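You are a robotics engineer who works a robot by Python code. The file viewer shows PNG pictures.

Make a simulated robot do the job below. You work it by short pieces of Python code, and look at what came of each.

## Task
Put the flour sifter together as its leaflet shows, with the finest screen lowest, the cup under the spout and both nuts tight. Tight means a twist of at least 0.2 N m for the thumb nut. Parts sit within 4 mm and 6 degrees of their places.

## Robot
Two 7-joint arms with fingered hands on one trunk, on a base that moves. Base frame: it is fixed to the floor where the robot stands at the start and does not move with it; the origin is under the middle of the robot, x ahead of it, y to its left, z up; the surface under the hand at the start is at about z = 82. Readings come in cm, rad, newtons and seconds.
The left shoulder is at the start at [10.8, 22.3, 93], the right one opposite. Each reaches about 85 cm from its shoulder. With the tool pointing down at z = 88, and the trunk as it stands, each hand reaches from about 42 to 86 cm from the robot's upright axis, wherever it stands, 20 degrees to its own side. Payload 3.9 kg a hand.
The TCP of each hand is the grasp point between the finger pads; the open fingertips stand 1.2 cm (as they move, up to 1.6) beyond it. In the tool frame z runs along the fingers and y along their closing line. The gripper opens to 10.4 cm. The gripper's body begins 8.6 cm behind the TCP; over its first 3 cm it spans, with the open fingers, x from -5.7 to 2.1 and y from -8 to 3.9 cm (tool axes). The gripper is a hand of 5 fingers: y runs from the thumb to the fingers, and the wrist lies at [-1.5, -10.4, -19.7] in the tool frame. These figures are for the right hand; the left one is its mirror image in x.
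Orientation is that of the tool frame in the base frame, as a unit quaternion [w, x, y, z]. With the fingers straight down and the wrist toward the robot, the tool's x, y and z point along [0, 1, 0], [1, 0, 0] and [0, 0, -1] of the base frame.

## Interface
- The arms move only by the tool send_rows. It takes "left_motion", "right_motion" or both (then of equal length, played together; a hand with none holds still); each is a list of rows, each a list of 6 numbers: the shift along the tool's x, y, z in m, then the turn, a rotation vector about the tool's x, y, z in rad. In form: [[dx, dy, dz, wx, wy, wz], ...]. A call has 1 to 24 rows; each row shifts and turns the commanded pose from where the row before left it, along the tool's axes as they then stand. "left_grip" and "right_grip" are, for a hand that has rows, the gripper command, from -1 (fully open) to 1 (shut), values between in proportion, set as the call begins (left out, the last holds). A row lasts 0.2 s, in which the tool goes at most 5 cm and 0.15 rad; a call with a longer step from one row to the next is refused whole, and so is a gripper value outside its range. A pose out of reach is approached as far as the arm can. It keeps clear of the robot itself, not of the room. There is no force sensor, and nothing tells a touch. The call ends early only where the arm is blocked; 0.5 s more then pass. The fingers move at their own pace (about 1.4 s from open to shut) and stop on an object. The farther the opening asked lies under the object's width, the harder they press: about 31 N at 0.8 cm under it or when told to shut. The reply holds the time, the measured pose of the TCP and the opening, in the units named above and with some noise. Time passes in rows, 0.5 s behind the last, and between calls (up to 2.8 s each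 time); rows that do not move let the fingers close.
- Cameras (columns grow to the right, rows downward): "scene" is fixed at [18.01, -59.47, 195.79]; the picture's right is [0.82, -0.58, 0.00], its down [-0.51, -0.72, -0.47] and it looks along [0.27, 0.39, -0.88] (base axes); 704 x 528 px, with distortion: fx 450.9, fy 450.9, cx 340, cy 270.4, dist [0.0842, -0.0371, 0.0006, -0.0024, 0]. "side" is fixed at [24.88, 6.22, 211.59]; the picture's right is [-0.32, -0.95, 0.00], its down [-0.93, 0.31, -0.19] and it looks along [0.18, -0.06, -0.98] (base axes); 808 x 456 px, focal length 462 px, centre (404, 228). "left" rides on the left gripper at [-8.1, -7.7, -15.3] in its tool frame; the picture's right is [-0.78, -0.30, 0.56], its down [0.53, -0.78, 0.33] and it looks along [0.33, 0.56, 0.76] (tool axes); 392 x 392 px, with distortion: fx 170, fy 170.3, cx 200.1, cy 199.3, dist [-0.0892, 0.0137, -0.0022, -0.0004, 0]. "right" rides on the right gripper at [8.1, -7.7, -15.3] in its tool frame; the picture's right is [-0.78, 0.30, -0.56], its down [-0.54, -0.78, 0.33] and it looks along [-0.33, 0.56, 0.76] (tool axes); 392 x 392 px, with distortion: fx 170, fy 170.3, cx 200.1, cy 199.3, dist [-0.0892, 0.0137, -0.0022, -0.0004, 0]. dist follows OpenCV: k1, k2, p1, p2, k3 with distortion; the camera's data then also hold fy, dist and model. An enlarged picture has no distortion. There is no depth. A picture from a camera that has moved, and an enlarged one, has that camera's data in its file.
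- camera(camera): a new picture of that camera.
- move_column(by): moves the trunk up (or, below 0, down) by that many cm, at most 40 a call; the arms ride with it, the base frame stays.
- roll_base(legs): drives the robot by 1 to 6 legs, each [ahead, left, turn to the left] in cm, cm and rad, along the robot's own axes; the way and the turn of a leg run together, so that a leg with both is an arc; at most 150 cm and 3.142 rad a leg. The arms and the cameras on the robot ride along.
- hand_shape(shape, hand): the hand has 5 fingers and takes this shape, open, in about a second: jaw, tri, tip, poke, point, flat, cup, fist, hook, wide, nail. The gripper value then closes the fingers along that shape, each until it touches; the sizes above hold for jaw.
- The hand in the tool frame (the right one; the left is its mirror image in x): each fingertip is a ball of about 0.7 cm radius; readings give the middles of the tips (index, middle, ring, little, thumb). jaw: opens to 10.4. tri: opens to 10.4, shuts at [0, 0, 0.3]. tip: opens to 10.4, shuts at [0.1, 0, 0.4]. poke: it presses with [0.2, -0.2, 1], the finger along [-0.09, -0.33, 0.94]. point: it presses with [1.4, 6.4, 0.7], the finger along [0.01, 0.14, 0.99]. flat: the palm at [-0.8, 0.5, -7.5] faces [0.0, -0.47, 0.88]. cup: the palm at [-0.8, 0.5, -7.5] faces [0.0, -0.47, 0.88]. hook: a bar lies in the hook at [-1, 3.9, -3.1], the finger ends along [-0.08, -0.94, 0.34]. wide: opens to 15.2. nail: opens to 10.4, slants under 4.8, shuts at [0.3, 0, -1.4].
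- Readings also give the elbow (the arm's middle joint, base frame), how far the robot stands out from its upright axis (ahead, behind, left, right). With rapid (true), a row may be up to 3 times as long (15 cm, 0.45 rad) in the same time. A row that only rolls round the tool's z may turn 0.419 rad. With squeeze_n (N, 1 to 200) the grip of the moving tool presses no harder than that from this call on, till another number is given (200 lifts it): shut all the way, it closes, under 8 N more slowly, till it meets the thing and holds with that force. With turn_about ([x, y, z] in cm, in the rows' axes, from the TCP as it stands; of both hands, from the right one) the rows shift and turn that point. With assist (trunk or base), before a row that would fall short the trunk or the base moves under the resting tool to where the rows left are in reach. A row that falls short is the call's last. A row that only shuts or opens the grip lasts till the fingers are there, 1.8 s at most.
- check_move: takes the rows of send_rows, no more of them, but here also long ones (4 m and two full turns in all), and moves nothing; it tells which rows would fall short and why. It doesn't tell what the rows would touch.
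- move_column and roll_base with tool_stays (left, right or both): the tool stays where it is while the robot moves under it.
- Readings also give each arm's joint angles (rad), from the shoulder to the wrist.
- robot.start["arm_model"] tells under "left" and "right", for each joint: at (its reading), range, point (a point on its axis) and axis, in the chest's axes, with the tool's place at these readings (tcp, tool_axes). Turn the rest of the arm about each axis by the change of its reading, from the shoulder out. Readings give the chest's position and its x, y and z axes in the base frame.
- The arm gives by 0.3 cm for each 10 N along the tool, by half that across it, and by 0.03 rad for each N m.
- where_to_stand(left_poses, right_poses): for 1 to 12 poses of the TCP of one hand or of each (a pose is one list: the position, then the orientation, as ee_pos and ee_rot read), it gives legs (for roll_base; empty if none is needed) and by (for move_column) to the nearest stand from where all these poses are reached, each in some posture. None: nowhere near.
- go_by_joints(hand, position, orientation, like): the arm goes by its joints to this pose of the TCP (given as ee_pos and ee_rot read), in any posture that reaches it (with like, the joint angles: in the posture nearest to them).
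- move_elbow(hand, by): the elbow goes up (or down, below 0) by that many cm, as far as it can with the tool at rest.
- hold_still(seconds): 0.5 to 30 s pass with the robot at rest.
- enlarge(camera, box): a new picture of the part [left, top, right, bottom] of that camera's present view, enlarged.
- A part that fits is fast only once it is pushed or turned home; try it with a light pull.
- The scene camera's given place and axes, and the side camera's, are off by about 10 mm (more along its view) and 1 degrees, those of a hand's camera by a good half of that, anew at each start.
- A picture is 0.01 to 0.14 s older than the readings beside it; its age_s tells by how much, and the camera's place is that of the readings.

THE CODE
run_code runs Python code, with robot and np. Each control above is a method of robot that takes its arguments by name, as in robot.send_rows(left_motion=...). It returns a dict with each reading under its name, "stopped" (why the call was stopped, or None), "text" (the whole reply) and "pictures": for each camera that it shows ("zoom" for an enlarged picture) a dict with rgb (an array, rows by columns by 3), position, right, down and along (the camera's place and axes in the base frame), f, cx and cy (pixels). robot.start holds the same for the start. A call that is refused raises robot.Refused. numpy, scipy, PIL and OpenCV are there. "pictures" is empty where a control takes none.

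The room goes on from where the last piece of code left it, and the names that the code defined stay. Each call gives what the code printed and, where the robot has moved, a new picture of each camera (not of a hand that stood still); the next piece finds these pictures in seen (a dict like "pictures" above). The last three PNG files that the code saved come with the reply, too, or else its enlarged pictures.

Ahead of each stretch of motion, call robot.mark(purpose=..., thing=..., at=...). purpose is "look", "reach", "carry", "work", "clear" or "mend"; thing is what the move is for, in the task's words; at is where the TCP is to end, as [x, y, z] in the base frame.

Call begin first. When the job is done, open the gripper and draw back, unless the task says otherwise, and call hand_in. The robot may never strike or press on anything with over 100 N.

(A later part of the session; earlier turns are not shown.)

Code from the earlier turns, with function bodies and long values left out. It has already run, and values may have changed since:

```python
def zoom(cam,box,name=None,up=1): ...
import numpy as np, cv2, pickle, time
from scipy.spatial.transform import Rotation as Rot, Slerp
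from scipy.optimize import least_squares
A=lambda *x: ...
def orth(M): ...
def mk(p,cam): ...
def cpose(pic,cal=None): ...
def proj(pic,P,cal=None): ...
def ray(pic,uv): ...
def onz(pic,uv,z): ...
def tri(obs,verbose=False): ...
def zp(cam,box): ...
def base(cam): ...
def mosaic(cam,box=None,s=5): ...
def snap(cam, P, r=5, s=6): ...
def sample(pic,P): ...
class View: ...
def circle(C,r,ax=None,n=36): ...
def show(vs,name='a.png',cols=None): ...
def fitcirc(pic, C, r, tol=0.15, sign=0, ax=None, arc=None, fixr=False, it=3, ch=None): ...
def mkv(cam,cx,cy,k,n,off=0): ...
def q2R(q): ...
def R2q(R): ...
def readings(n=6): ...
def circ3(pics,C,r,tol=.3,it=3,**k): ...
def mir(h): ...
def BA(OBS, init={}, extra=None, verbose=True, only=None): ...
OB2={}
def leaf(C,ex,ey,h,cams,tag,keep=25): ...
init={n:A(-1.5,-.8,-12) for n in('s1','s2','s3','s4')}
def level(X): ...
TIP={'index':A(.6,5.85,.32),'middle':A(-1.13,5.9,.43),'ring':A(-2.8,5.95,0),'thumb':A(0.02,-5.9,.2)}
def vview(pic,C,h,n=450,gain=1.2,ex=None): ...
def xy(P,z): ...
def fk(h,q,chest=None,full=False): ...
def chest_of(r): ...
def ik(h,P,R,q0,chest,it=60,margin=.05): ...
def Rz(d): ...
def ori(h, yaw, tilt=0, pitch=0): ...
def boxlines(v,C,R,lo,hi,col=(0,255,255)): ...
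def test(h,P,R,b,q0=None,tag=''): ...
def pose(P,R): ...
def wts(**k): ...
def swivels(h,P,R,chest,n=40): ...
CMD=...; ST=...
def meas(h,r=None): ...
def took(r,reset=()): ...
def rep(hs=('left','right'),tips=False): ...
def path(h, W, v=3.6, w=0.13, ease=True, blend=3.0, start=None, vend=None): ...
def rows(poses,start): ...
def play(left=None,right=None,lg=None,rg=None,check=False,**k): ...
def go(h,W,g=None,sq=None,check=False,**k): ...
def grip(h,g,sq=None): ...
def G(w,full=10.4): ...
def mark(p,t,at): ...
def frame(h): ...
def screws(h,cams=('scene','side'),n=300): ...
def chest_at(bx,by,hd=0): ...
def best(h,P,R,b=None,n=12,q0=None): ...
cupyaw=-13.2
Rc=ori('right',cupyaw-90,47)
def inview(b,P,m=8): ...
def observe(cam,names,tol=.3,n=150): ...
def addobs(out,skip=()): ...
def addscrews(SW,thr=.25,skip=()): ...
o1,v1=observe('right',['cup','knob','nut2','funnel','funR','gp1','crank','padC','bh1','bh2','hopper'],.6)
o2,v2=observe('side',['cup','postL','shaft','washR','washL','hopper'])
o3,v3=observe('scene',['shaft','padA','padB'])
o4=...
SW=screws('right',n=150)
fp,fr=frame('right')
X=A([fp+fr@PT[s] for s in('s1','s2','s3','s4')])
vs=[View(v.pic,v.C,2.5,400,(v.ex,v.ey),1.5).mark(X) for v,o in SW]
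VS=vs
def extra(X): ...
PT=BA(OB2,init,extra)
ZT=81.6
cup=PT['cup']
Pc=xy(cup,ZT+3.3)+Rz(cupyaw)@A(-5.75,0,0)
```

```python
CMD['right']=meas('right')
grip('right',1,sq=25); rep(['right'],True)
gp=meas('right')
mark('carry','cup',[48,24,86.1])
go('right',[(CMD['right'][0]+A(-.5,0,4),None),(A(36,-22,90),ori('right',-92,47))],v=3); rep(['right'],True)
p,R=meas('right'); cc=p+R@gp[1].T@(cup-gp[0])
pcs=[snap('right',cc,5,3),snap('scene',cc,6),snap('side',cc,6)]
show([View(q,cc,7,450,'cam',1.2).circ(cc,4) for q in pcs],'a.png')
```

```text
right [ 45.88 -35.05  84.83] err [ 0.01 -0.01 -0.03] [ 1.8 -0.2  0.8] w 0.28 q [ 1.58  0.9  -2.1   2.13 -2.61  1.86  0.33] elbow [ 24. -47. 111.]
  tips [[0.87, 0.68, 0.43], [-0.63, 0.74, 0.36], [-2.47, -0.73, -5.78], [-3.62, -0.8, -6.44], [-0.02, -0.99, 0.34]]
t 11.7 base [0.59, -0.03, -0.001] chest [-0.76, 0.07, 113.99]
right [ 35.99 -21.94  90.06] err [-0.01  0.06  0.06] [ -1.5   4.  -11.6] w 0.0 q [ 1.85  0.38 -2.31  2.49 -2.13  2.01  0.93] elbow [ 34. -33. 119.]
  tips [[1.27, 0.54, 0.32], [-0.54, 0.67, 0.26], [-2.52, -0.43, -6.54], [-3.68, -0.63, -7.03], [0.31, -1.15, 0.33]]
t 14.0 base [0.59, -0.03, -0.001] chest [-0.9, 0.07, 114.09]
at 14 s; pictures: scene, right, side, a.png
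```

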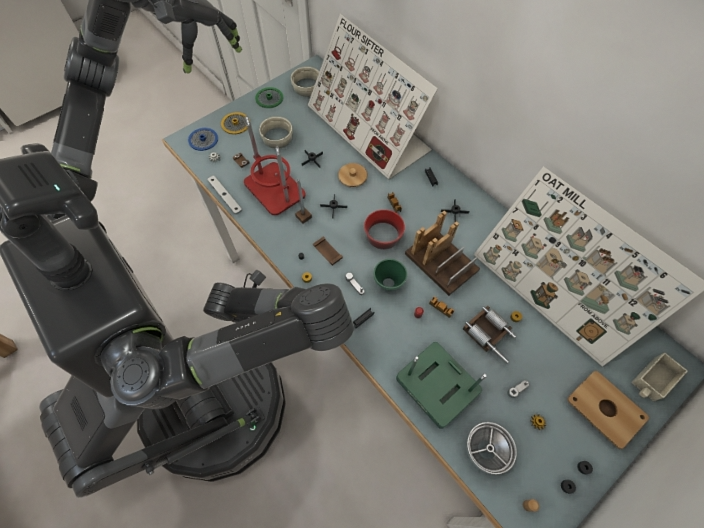

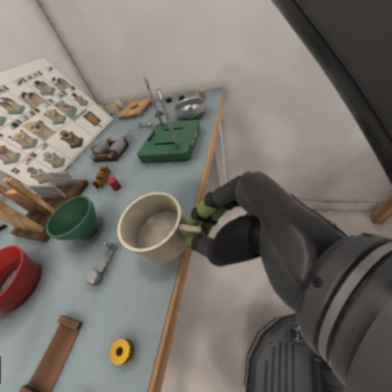

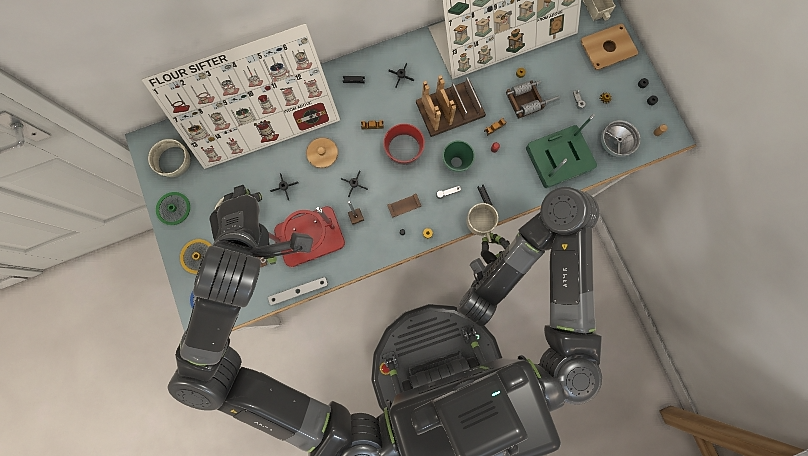

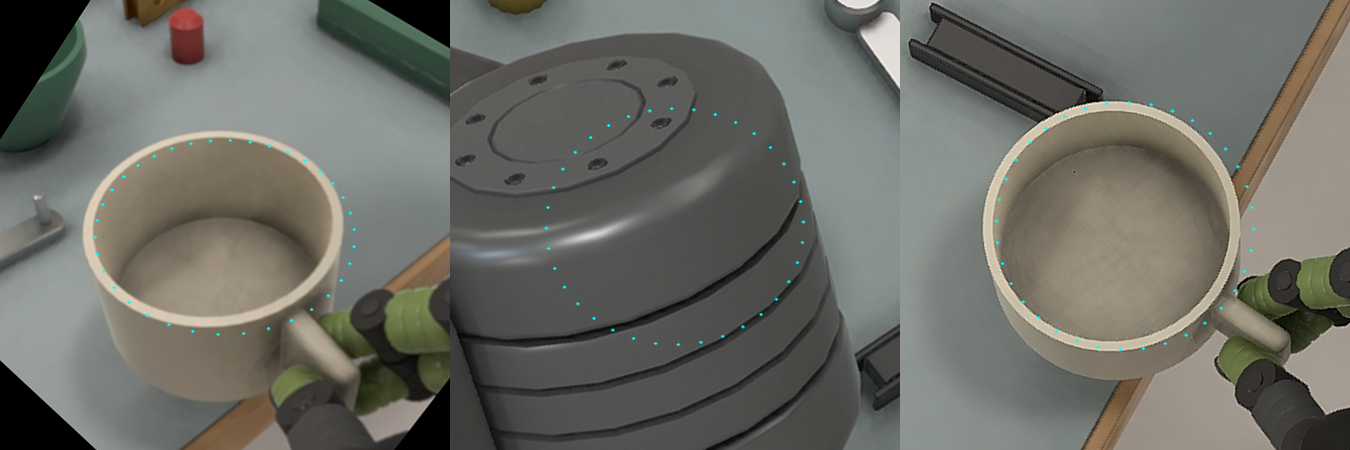

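```python
lib9 = r'''
from scipy.ndimage import gaussian_filter1d
def axof(a,b): v=A(a,b,1); return v/np.linalg.norm(v)
def fit3(pics,C,circs,ax=(0,0,1),tols=(.4,.2,.1,.06,.05),tiltsd=.1,prior=None):
    # circs: (height along the axis, radius[, 'far'/'near'/None]); fits centre and axis to edges
    C=A(C); x=np.r_[C,ax[0]/ax[2],ax[1]/ax[2]]; x0=x.copy(); n=90
    for tl in tols:
        E=[]; a=axof(*x[3:])
        for pic in pics:
            p,_=cpose(pic)
            for ci,cc in enumerate(circs):
                hh,r=cc[:2]; U=circle(A(0,0,0),1,a,n); P=x[:3]+hh*a+r*U; d=P-p; d/=np.linalg.norm(d,axis=1,keepdims=True)
                N=np.cross(np.cross(a,U),d); N/=np.linalg.norm(N,axis=1,keepdims=True); N*=np.sign((N*U).sum(1))[:,None]
                t=np.linspace(-tl-.04,tl+.04,51); im=sample(pic,P[:,None]+N[:,None]*t[None,:,None]).astype(np.float32)
                g=np.linalg.norm(gaussian_filter1d(im,.018/(t[1]-t[0]),axis=1,order=1),axis=2)/(t[1]-t[0]); g*=np.exp(-.5*(t/(tl*1.3))**2)
                j=g[:,2:-2].argmax(1)+2; w=g[np.arange(n),j]; ok=w>max(60,.2*np.percentile(w,75))
                f=(U*d).sum(1)/max(np.abs((U*d).sum(1)).max(),1e-6)
                if len(cc)>2 and cc[2]=='far': ok&=f>-.05
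                if len(cc)>2 and cc[2]=='near': ok&=f<.05
                E.append((hh,r,ok,P+N*t[j][:,None],N))
        def res(x,pri=True):
            a=axof(*x[3:]); U=circle(A(0,0,0),1,a,n)
            rr=[(((x[:3]+hh*a+r*U)-Q)*N).sum(1)[ok] for hh,r,ok,Q,N in E]
            if not pri: return rr
            return np.concatenate(rr+[(x[3:]-x0[3:])/tiltsd*.02,(x[:3]-x0[:3])/(prior if prior is not None else 1.)*.02])
        x=least_squares(res,x,loss='cauchy',f_scale=max(tl/4,.02)).x
    q=[round(float((np.abs(e)<.03).sum()/n),2) for e in res(x,False)]
    return x[:3],axof(*x[3:]),q
def tiltdeg(a): return np.round(np.degrees(np.arctan2(a[:2],a[2])),2)
def level_R(a):
    # turn that takes axis a to the vertical
    v=np.cross(a,A(0,0,1)); return Rot.from_rotvec(v/max(np.linalg.norm(v),1e-9)*np.arcsin(np.linalg.norm(v))).as_matrix()
'''
open('lib9.py','w').write(lib9); exec(lib9)
CUPC=[(0,4.0),(0,3.7),(-4.8,4.0,'near')]
C,a,q=fit3([pcs[0],pcs[2]],cc+A(.25,.35,0),CUPC,tols=(.15,.12,.1,.06,.05)); print(C,tiltdeg(a),q,cc)
vs=[View(q,C,7,500,'cam',1.2).circ(C,4,ax=a).circ(C-4.8*a,4,ax=a) for q in (pcs[0],pcs[2])]
for v in vs: boxlines(v,C-4.8*a,level_R(a).T@Rz(2),(-6.55,-.4,1.75),(-4,.4,4.2))
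show(vs,'a.png')
```

```text
[ 42.143 -21.893  91.918] [1.14 2.74] [0.97, 0.86, 0.17, 0.98, 0.96, 0.16] [ 41.825 -22.172  91.647]
at 14 s; pictures: a.png
```

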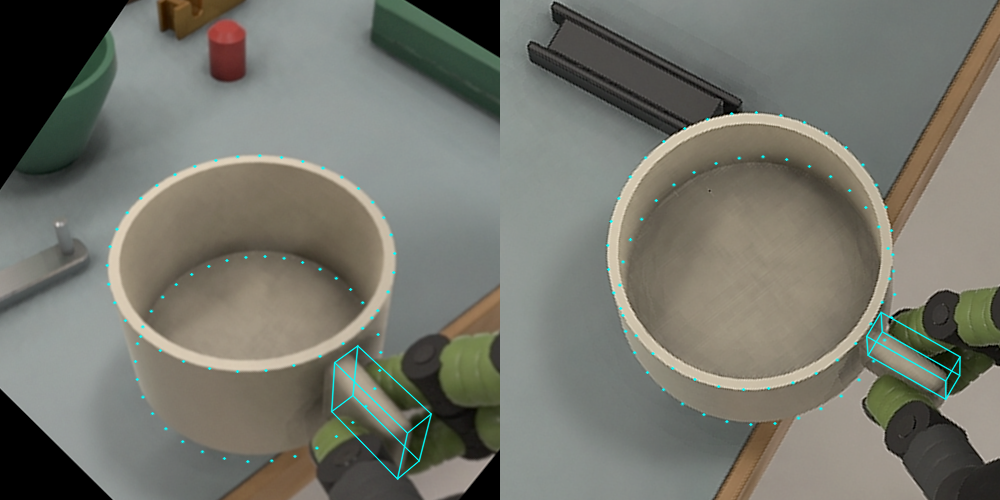

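```python
SC0=(PT['postR']+PT['postL'])/2; SC0=xy((SC0+PT['stR'])/2,82.8); STY=np.degrees(np.arctan2(-(PT['postL']-PT['postR'])[0],(PT['postL']-PT['postR'])[1])); print(SC0,STY)
UX=Rz(STY)[:,0]; UY=Rz(STY)[:,1]
p,R=meas('right'); Ro=level_R(a).T@Rz(-1)
HOLD=(R.T@(C-4.8*a-p),R.T@Ro)
def tool_for(Po,Ro,H): 
    R=Ro@H[1].T; return A(Po)-R@H[0],R
print(tool_for(SC0,Rz(STY),HOLD)[0], best('right',*tool_for(SC0,Rz(STY),HOLD),(3,27)), best('right',*tool_for(SC0-7*UX,Rz(STY),HOLD),(3,27)), best('right',*tool_for(SC0-7*UX,Rz(STY),HOLD),(0.6,27)))
```

```text
[53.791 24.344 82.8  ] 2.8272483864722155
[47.687 23.981 85.62 ] (0.23, array([ 1.83, -0.17, -2.27,  1.81, -1.94,  1.71,  0.75]), array([ 37.,  12., 119.])) (0.18, array([ 1.81, -0.22, -2.23,  1.98, -1.87,  1.82,  0.96]), array([ 37.,  14., 118.])) (0.2, array([ 1.83, -0.2 , -2.25,  1.93, -1.89,  1.78,  0.89]), array([ 34.,  13., 119.]))
at 14 s; pictures: none, as the robot has not moved
```

```python
mark('carry','cup',[47.7,24,85.7])
r=took(robot.roll_base(legs=[[1.5,27,0]]),('left','right')); rep()
Pe,Re=tool_for(SC0-7.5*UX+A(0,0,.9),Rz(STY),HOLD)
go('right',[(Pe+A(-2,-6,1),Re),(Pe,Re)],v=3); rep(['right'],True)
p,R=meas('right'); Po=p+R@HOLD[0]; cc=Po+A(0,0,4.8)
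pcs=[snap('right',[cc,SC0],5,3),snap('scene',[cc,SC0],7),snap('side',[cc,SC0],7)]
show([View(q,cc+A(2,0,-1),9,600,'cam',1.2).circ(cc,4).circ(PT['stR'],5.78) for q in pcs],'a.png')
```

```text
left [ 48.42  52.11 130.84] err [0. 0. 0.] [0. 0. 0.] w 10.39 q [ 2.13  0.7  -1.01  1.45  1.38 -2.    0.68] elbow [ 27.  69. 127.]
right [37.63  5.17 90.03] err [0. 0. 0.] [0. 0. 0.] w 0.2 q [ 1.85  0.38 -2.31  2.49 -2.13  2.01  0.92] elbow [ 35.  -6. 119.]
t 16.7 base [1.37, 27.04, -0.001] chest [0.54, 27.17, 113.98]
right [40.07 23.52 86.69] err [-0.13 -0.09  0.17] [2.6 1.  5.7] w 0.02 q [ 1.7  -0.11 -2.11  2.01 -1.99  2.    0.88] elbow [ 37.  10. 115.]
  tips [[0.78, 0.5, 0.41], [-0.75, 0.84, 0.5], [-2.46, -0.44, -6.52], [-3.68, -0.63, -7.03], [-0.46, -0.98, 0.23]]
t 19.7 base [1.37, 27.03, -0.001] chest [0.63, 27.29, 114.04]
at 20 s; pictures: scene, right, left, side, a.png
```

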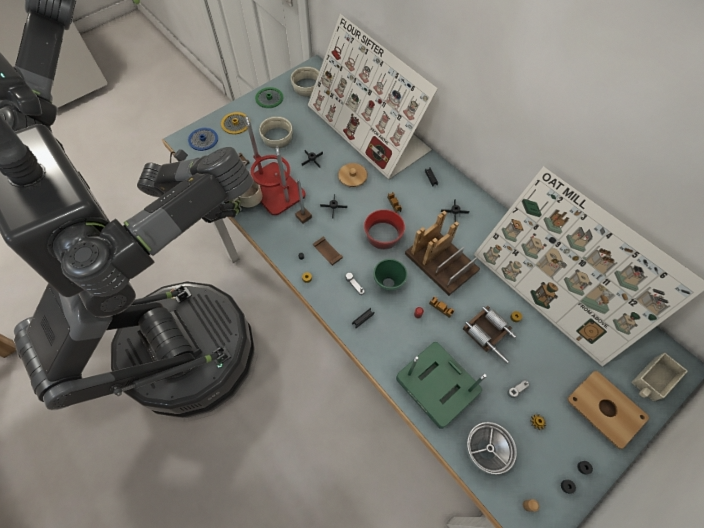

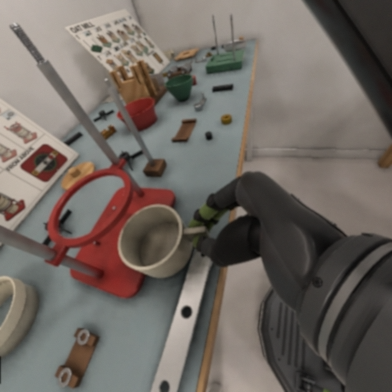

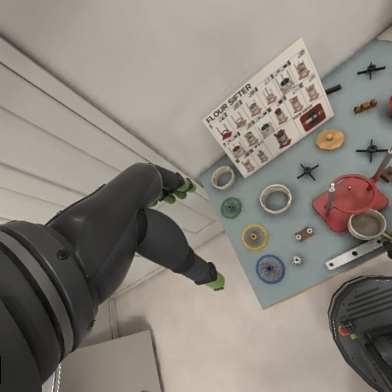

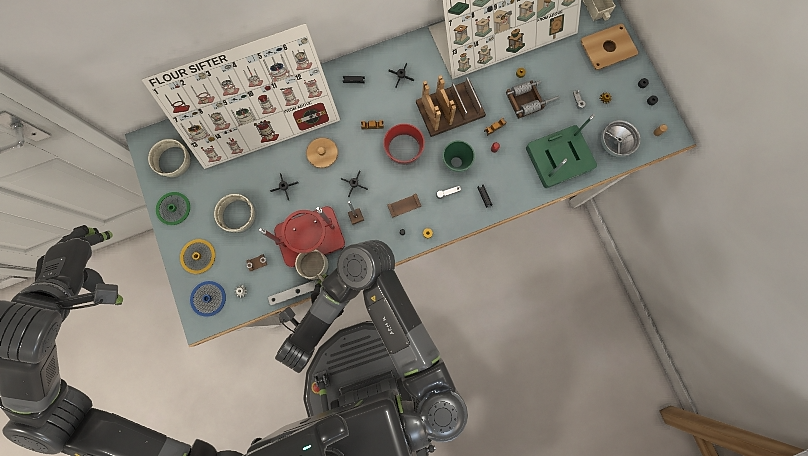

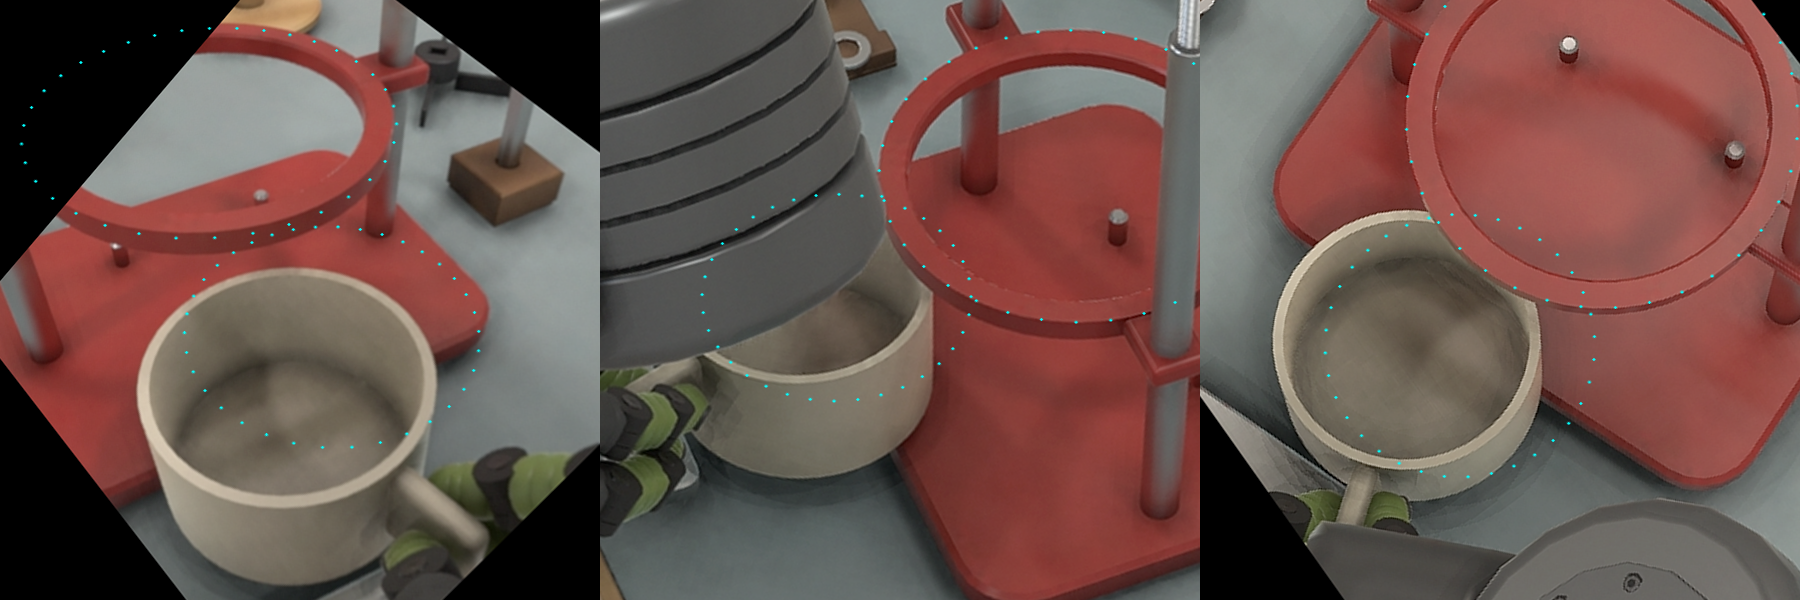

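```python
pl=snap('left',cc,7); pr=snap('right',cc+A(-1,1.5,-1),7,3)
V0=View(pcs[2],cc+A(2,0,-1),9,600,'cam'); V1=View(pcs[0],cc+A(2,0,-1),9,600,'cam')
C0=tri([V0.obs((208,340)),V1.obs((287,385))],True)
CUPC=[(0,4.0),(0,3.7)]
C,a,q=fit3([pr,pcs[2],pl,pcs[1]],C0,CUPC,tols=(.3,.15,.12,.1,.06,.05),tiltsd=.3); print(C,tiltdeg(a),q,cc)
vs=[View(q,C+A(-1,0,-1.5),7,450,'cam',1.2).circ(C,4,ax=a).circ(C-4.65*a,4,ax=a) for q in (pr,pcs[2],pl,pcs[1])]
for v in vs: boxlines(v,C-4.8*a,level_R(a).T@Rz(15),(-6.55,-.4,1.75),(-4,.4,4.2))
show(vs,'a.png')
```

```text
tri [45.624 25.488 87.358] miss [0.041 0.041]
[45.433 25.366 88.135] [-0.02 -0.69] [0.27, 0.37, 0.49, 0.4, 0.73, 0.78, 0.3, 0.3] [46.169 23.925 88.665]
at 20 s; pictures: a.png
```

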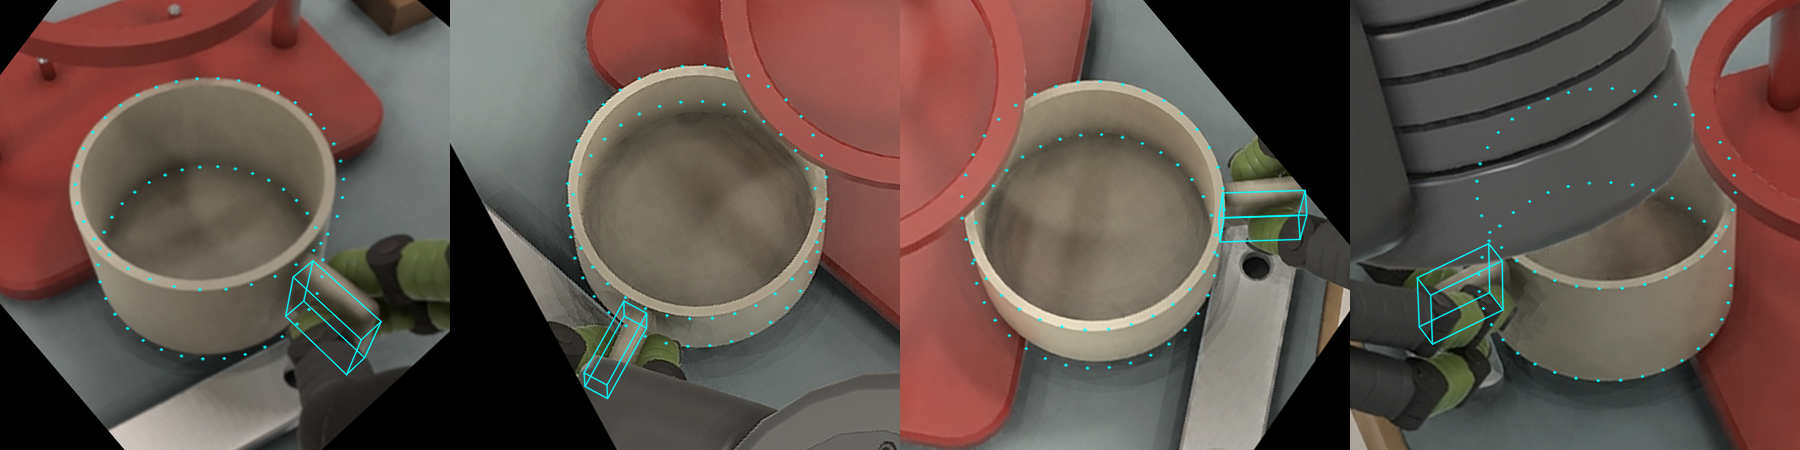

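```python
o1,v1=observe('right',['postR','stR','shaft','barM','barL','washR','washL','nut1','cap','hopper'],.5)
o4,v4=observe('left',['postL','postR','stR','blue','yellow','green','padA','padB','barM','barL','ring1','ring2','washR','washL'],.5)
show(v1+v4,'a.png',12)
```

```text
at 20 s; pictures: a.png
```

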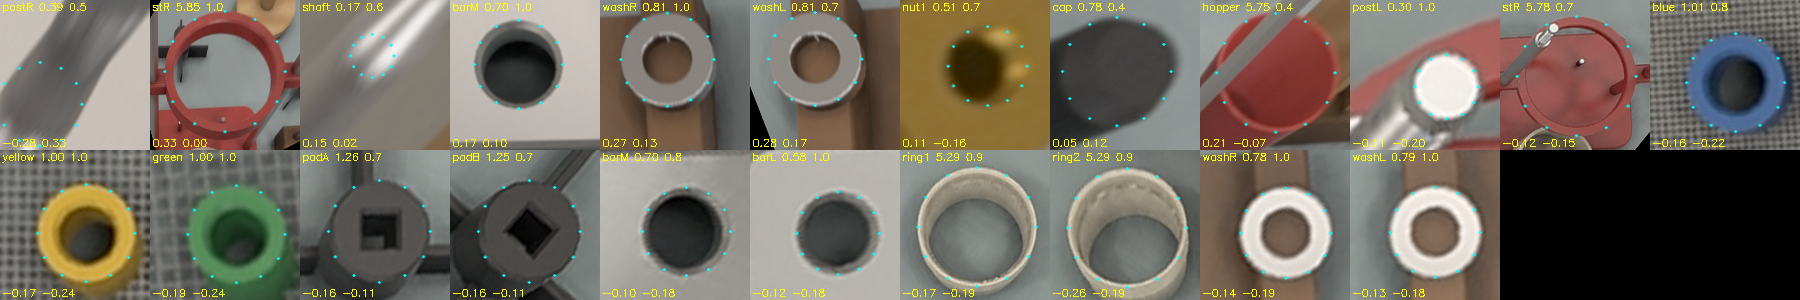

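```python
lib10 = r'''
DD={}
def solve_dd(out,skip=(),sp=.15,sr=.004):
    L=[(nm,o) for nm,o in out.items() if nm not in skip]
    for nm,o in L: o[0].pop('dd',None)
    rs=[ray(o[0],o[1]) for nm,o in L]
    def res(d):
        r=[]; Rm=Rot.from_rotvec(d[3:]).as_matrix()
        for (nm,o),(p,v) in zip(L,rs):
            w=PT[nm]-p-d[:3]; v=Rm@v; r.append((w-v*(w@v))/o[2])
        return np.concatenate(r+[d[:3]/sp,d[3:]/sr])
    s=least_squares(res,np.zeros(6),loss='soft_l1',x_scale=[1,1,1,.02,.02,.02])
    cam=L[0][1][0]['cam']; DD[cam]=(ST['r']['time'],s.x.copy())
    for nm,o in L: o[0]['dd']=s.x.copy()
    e=np.linalg.norm(s.fun[:-6].reshape(-1,3),axis=1)*A([o[2] for nm,o in L])
    print(cam,'dd',np.round(s.x[:3],2),np.round(s.x[3:]*1000,1),'tcp off',np.round(true(cam)[0]-meas(cam)[0],2),{nm:round(float(x),2) for (nm,o),x in zip(L,e)})
    return s.x
def fix(pic):
    c=pic['cam']
    if c in DD and DD[c][0]==ST['r']['time']: pic['dd']=DD[c][1].copy()
    return pic
def true(h):
    p,R=meas(h)
    if h in DD and DD[h][0]==ST['r']['time']:
        d=DD[h][1]; c=p+R@(mir(h)*A(8.1,-7.7,-15.3)); M=Rot.from_rotvec(d[3:]).as_matrix(); return c+d[:3]+M@(p-c),M@R
    return p,R
def look(cam,P,r=5,s=6): return fix(snap(cam,P,r,s))
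'''
open('lib10.py','w').write(lib10); exec(lib10)
solve_dd(o1,('postR','shaft','nut1','cap','hopper')); solve_dd(o4)
fix(pr); fix(pl)
C,a,q=fit3([pr,pcs[2],pl,pcs[1]],C,CUPC,tols=(.15,.12,.1,.06,.05),tiltsd=.3); print(C,tiltdeg(a),q,cc)
vs=[View(q,C+A(-1,0,-1.5),7,450,'cam',1.2).circ(C,4,ax=a).circ(C-4.65*a,3.9,ax=a) for q in (pr,pcs[2],pl,pcs[1])]
for v in vs: boxlines(v,C-4.8*a,level_R(a).T@Rz(13),(-6.55,-.4,1.75),(-4,.4,4.2))
show(vs,'a.png')
```

```text
right dd [-0.08 -0.08 -0.1 ] [-0.8  2.5  1. ] tcp off [-0.12 -0.09 -0.11] {'stR': 0.0, 'barM': 0.0, 'washR': 0.0, 'washL': 0.01}
left dd [0.01 0.27 0.09] [-1.  -1.7 -0.8] tcp off [0.04 0.25 0.1 ] {'postL': 0.02, 'stR': 0.01, 'blue': 0.02, 'yellow': 0.02, 'green': 0.03, 'padA': 0.04, 'padB': 0.01, 'barM': 0.01, 'barL': 0.02, 'ring1': 0.0, 'ring2': 0.02, 'washR': 0.0, 'washL': 0.02}
[45.521 25.445 87.84 ] [0.35 1.97] [0.99, 1.0, 0.83, 0.81, 0.87, 0.83, 0.38, 0.41] [46.169 23.925 88.665]
at 20 s; pictures: a.png
```

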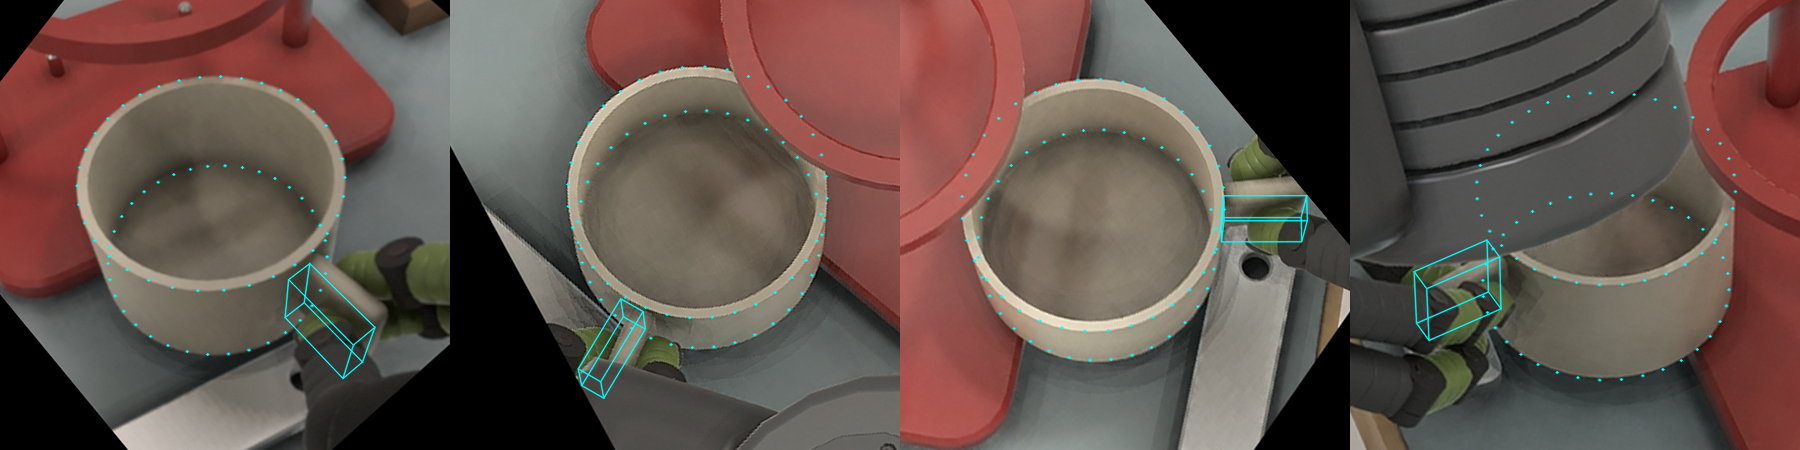

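```python
def sync(h):
    # command from the measured pose; returns a function from true poses to read poses
    CMD[h]=meas(h); pt,Rt=true(h); pm,Rm=meas(h)
    return lambda P,R:(A(P)+pm-pt,Rm@Rt.T@R)
p,R=true('right'); HOLD=(R.T@(C-4.8*a-p),R.T@level_R(a).T@Rz(18)); T=sync('right')
W=[T(*tool_for(C-4.8*a+A(1,-.2,.4),Rz(15),HOLD)),T(*tool_for(SC0-3.5*UX+A(0,0,.55),Rz(STY+2),HOLD)),T(*tool_for(SC0-1.2*UX+A(0,0,.3),Rz(STY),HOLD))]
print([w[0] for w in W]); print(best('right',*W[-1]))
t=go('right',W,v=1.6,w=.06,check=True); print(t)
if 'every row' in t:
    go('right',W,v=1.6,w=.06); rep(['right'],True)
    o1,v1=observe('right',['stR','barM','barL','washR','washL'],.5); o4,v4=observe('left',['postL','blue','yellow','padA','padB','barL','ring1','washL'],.5)
    solve_dd(o1); solve_dd(o4)
    cc=SC0+A(-1.2,0,5.1); pcs=[look('right',cc,6,3),look('side',cc,7),look('left',cc,7),look('scene',cc,7)]
    show([View(q,cc+A(-1,0,-1.5),8,450,'cam',1.2).circ(cc,4) for q in pcs],'a.png')
```

```text
[array([40.954, 23.494, 86.991]), array([44.55 , 23.61 , 86.898]), array([46.828, 23.929, 86.648])]
(0.2, array([ 1.82, -0.2 , -2.21,  1.65, -1.75,  1.78,  0.82]), array([ 36.,  13., 118.]))
every row is in reach
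right fingertips at the last pose, as now bent (base frame): [[47.6, 23.2, 86.8], [46.6, 23.2, 85.6], [40.5, 25.7, 89.1], [39.5, 26.2, 88.5], [47.0, 24.9, 86.2]]
right [46.78 23.97 86.55] err [-0.05  0.04 -0.1 ] [-7.5  1.3 -6.9] w 0.13 q [ 1.64 -0.1  -2.03  1.65 -1.96  2.01  0.76] elbow [ 37.  10. 113.]
  tips [[0.99, 0.55, 0.38], [-0.77, 0.68, 0.46], [-2.46, -0.44, -6.52], [-3.68, -0.63, -7.03], [-0.07, -1.0, 0.33]]
t 21.7 base [1.37, 27.03, -0.003] chest [0.65, 27.3, 114.0]
right dd [-0.03  0.03  0.04] [0.  0.6 0.8] tcp off [-0.03  0.04  0.04] {'stR': 0.0, 'barM': 0.0}
left dd [0.01 0.27 0.08] [-1.  -1.8 -1.1] tcp off [0.05 0.24 0.08] {'postL': 0.01, 'blue': 0.02, 'yellow': 0.02, 'padA': 0.04, 'padB': 0.01, 'barL': 0.03, 'ring1': 0.0, 'washL': 0.02}
at 22 s; pictures: scene, right, side, a.png
```

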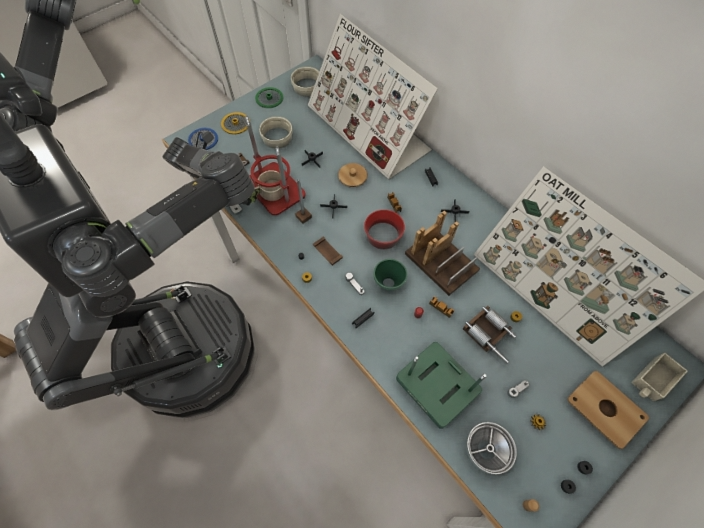

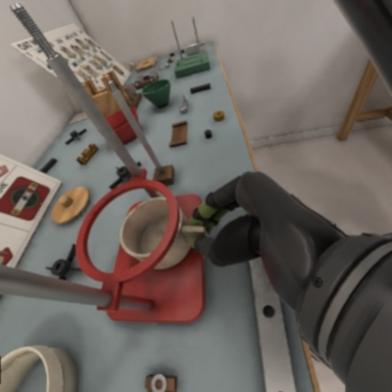

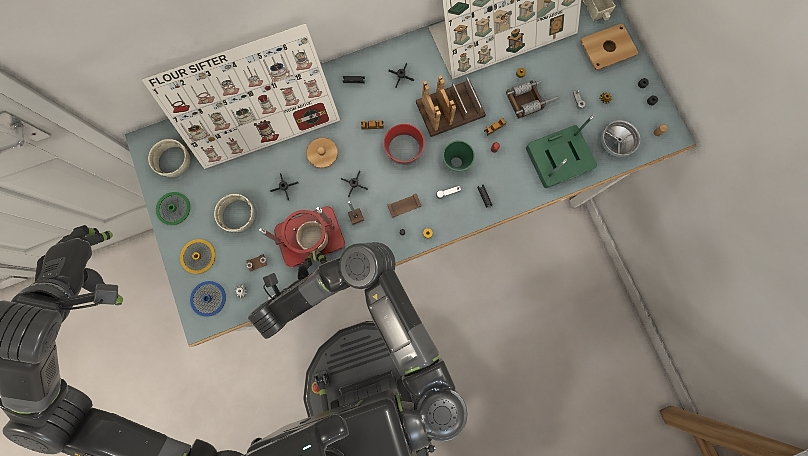

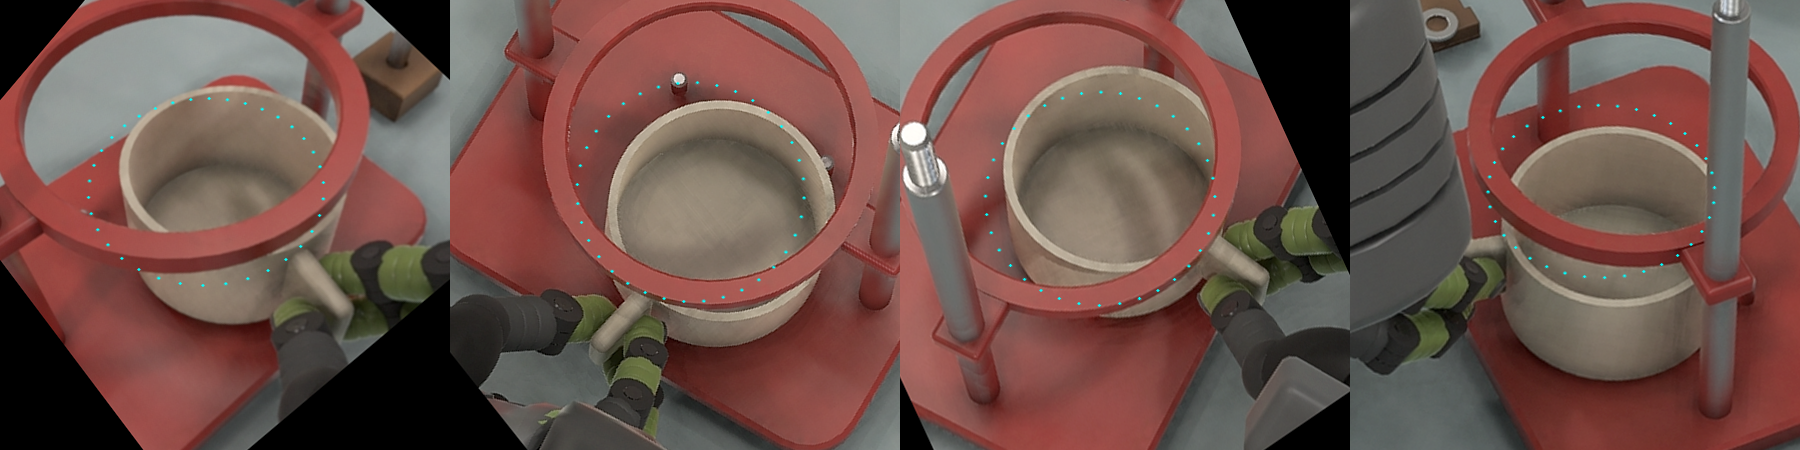

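```python
V0=View(pcs[1],cc+A(-1,0,-1.5),8,450,'cam'); V1=View(pcs[3],cc+A(-1,0,-1.5),8,450,'cam'); V2=View(pcs[2],cc+A(-1,0,-1.5),8,450,'cam')
C0=tri([V0.obs((722-450,210)),V1.obs((1615-1350,216)),V2.obs((1122-900,170))],True)
C,a,q=fit3(pcs,C0,CUPC,tols=(.2,.15,.12,.1,.06,.05),tiltsd=.3); print(C,tiltdeg(a),q,cc)
vs=[View(q,C+A(-2,0,-1.5),6,450,'cam',1.2).circ(C,4,ax=a).circ(C-4.65*a,3.9,ax=a) for q in pcs]
for v in vs: boxlines(v,C-4.8*a,level_R(a).T@Rz(-8),(-6.55,-.4,1.75),(-4,.4,4.2))
show(vs,'a.png')
```

```text
tri [52.561 23.067 87.861] miss [0.077 0.043 0.118]
[52.626 23.058 87.912] [ 0.83 -2.81] [0.71, 0.67, 0.82, 0.73, 0.68, 0.76, 0.69, 0.71] [52.591 24.344 87.9  ]
at 22 s; pictures: a.png
```

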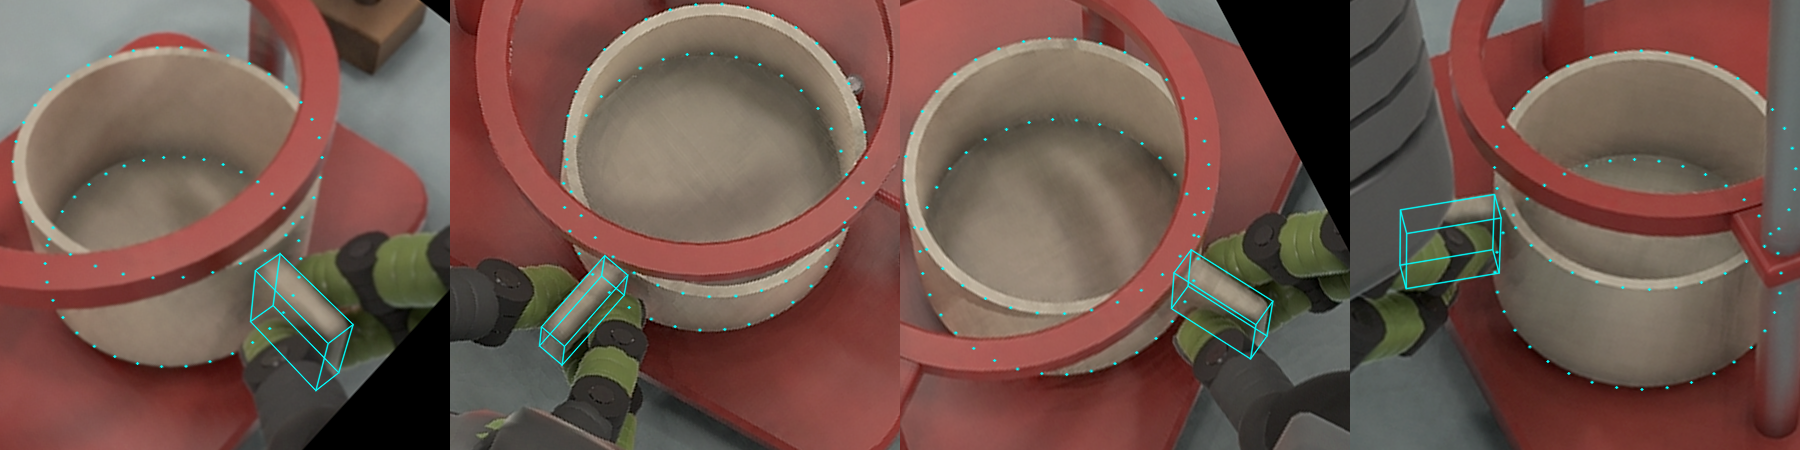

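```python
p,R=true('right'); HOLD=(R.T@(C-4.8*a-p),R.T@level_R(a).T@Rz(-7.5)); T=sync('right'); print(Rz(-7.5).T@(p-(C-4.8*a)))
W=[T(*tool_for(SC0-.9*UX+A(0,0,.3),Rz(STY),HOLD)),T(*tool_for(SC0+.05*UX+A(0,0,.05),Rz(STY),HOLD))]
print([w[0] for w in W])
go('right',W,v=.8,w=.05,blend=.5); rep(['right'],True)
cc=SC0+A(0,0,4.85); pcs=[look('side',cc,7),look('scene',cc,7)]
C,a,q=fit3(pcs,cc,CUPC,tols=(.4,.3,.15,.12,.1,.06,.05),tiltsd=.3); print(C,tiltdeg(a),q,cc)
pcs.append(look('right',cc,6,3))
vs=[View(q,C+A(-2,0,-1.5),6,450,'cam',1.2).circ(C,4,ax=a).circ(C-4.65*a,3.9,ax=a) for q in pcs]
for v in vs: boxlines(v,C-4.8*a,level_R(a).T@Rz(STY),(-6.55,-.4,1.75),(-4,.4,4.2))
show(vs,'a.png')
```

```text
[-5.85  -0.051  3.474]
[array([47.003, 24.079, 86.408]), array([47.952, 24.126, 86.158])]
right [47.86 24.18 86.1 ] err [-0.09  0.05 -0.06] [ 0.5 -2.   5.8] w 0.13 q [ 1.61 -0.05 -2.05  1.73 -2.15  2.01  0.63] elbow [ 37.   8. 112.]
  tips [[0.98, 0.55, 0.31], [-0.8, 0.59, 0.26], [-2.46, -0.44, -6.52], [-3.68, -0.63, -7.03], [-0.04, -1.1, 0.3]]
t 23.5 base [1.36, 27.03, -0.001] chest [0.68, 27.31, 113.98]
[53.601 23.844 87.914] [0.41 2.92] [0.78, 0.81, 0.52, 0.36] [53.791 24.344 87.65 ]
at 24 s; pictures: scene, right, side, a.png
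```

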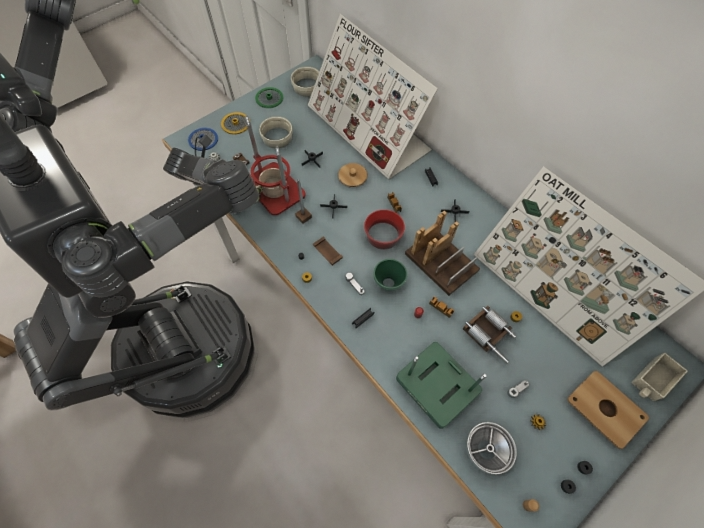

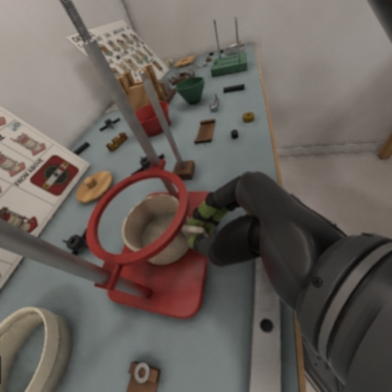

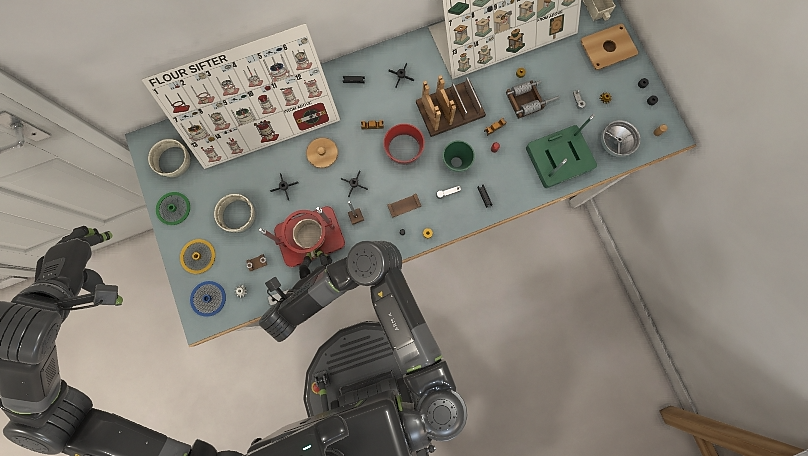

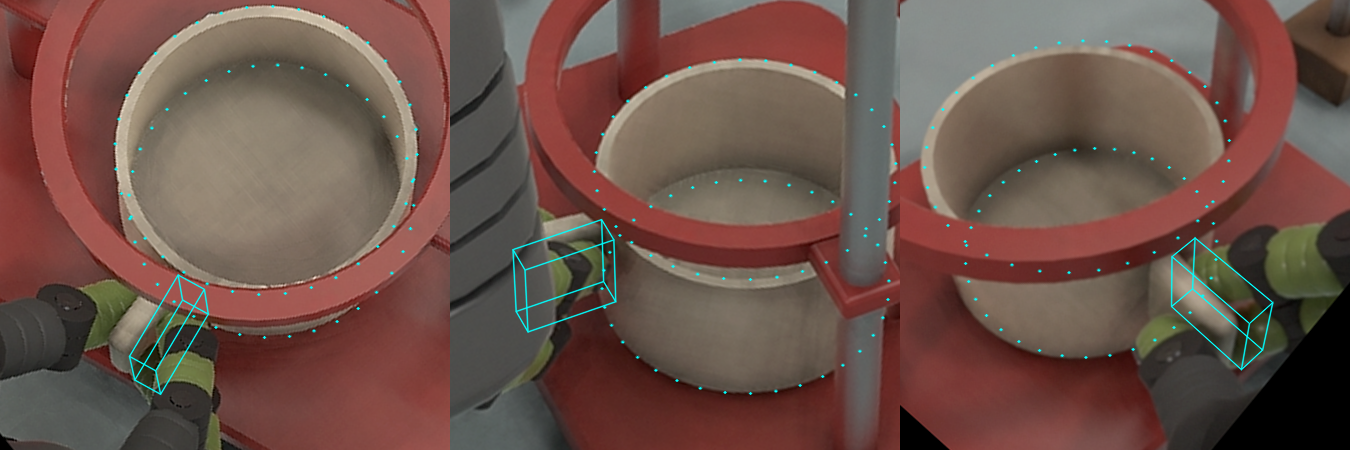

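```python
o4,v4=observe('left',['postL','blue','yellow','padA','padB','barL','ring1','washL'],.5); solve_dd(o4)
pcs=pcs[:2]+[look('left',cc,7)]
C,a,q=fit3(pcs,A(53.6,23.8,87.7),CUPC,tols=(.12,.1,.06,.05),tiltsd=.3); print(C,tiltdeg(a),q,cc)
vs=[View(q,C+A(-2,0,-1.5),6,450,'cam',1.2).circ(C,4,ax=a).circ(C-4.65*a,3.9,ax=a) for q in pcs]
for v in vs: boxlines(v,C-4.8*a,level_R(a).T@Rz(-5),(-6.55,-.4,1.75),(-4,.4,4.2))
show(vs,'a.png')
o2,v2=observe('side',['postL','postR','stR']); print({k:np.round(o[3]-PT[k],2) for k,o in o2.items()})
```

```text
left dd [-0.05  0.18 -0.06] [-0.6  0.7 -0.5] tcp off [-0.06  0.16 -0.07] {'postL': 0.01, 'blue': 0.01, 'yellow': 0.02, 'padA': 0.04, 'padB': 0.02, 'barL': 0.04, 'ring1': 0.01, 'washL': 0.02}
[53.64  23.859 87.705] [0.15 0.08] [0.78, 0.97, 0.64, 0.59, 0.99, 0.98] [53.791 24.344 87.65 ]
{'postL': array([-0.01, -0.02,  0.  ]), 'postR': array([-0., -0.,  0.]), 'stR': array([-0., -0.,  0.])}
at 24 s; pictures: a.png
```

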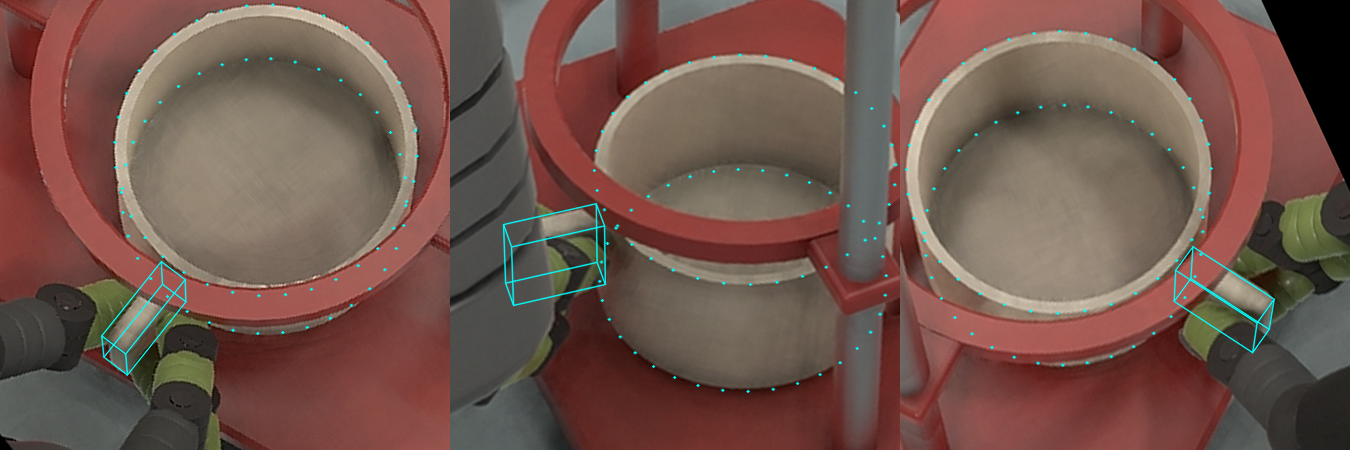

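```python
SC0[2]=82.88
CMD['right']=meas('right'); p,R=CMD['right']
go('right',[(p+A(-.05,-.2,.4),Rz(4)@R),(p+A(.25,-.28,.3),Rz(4)@R),(p+A(.25,-.28,.03),Rz(3)@R)],v=.3,w=.03,blend=.1); rep(['right'],True)
def cupfit(C):
    o4,v4=observe('left',['postL','blue','yellow','padA','padB','barL','ring1','washL'],.5); solve_dd(o4)
    pcs=[look('side',C,7),look('scene',C,7),look('left',C,7)]
    C,a,q=fit3(pcs,C,CUPC,tols=(.3,.2,.12,.1,.06,.05),tiltsd=.03); print(C,tiltdeg(a),q,Rz(STY).T@(C-SC0))
    vs=[View(q,C+A(-2,0,-1.5),6,450,'cam',1.2).circ(C,4,ax=a).circ(C-4.65*a,3.9,ax=a) for q in pcs]
    for v in vs: boxlines(v,C-4.8*a,level_R(a).T@Rz(STY),(-6.55,-.4,1.75),(-4,.4,4.2))
    show(vs,'a.png'); return C,a
C,a=cupfit(SC0+A(0,0,4.82))
```

```text
right [47.9  23.94 86.21] err [-0.21  0.04  0.08] [ 6.1 -3.6  1.1] w 0.01 q [ 1.61 -0.02 -2.05  1.78 -2.2   1.99  0.61] elbow [ 37.   7. 112.]
  tips [[0.96, 0.43, 0.39], [-0.93, 0.49, 0.34], [-2.46, -0.44, -6.52], [-3.68, -0.63, -7.03], [0.0, -1.21, 0.29]]
t 25.4 base [1.36, 27.03, -0.001] chest [0.57, 27.36, 114.01]
left dd [-0.06  0.01  0.1 ] [-1.2  0.4 -0.8] tcp off [-0.06 -0.02  0.08] {'postL': 0.01, 'blue': 0.01, 'yellow': 0.02, 'padA': 0.03, 'padB': 0.01, 'barL': 0.02, 'ring1': 0.0, 'washL': 0.02}
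[53.732 23.955 87.719] [0.25 0.  ] [0.9, 1.0, 0.66, 0.53, 1.0, 0.98] [-0.079 -0.386  4.839]
at 25 s; pictures: scene, right, side, a.png
```

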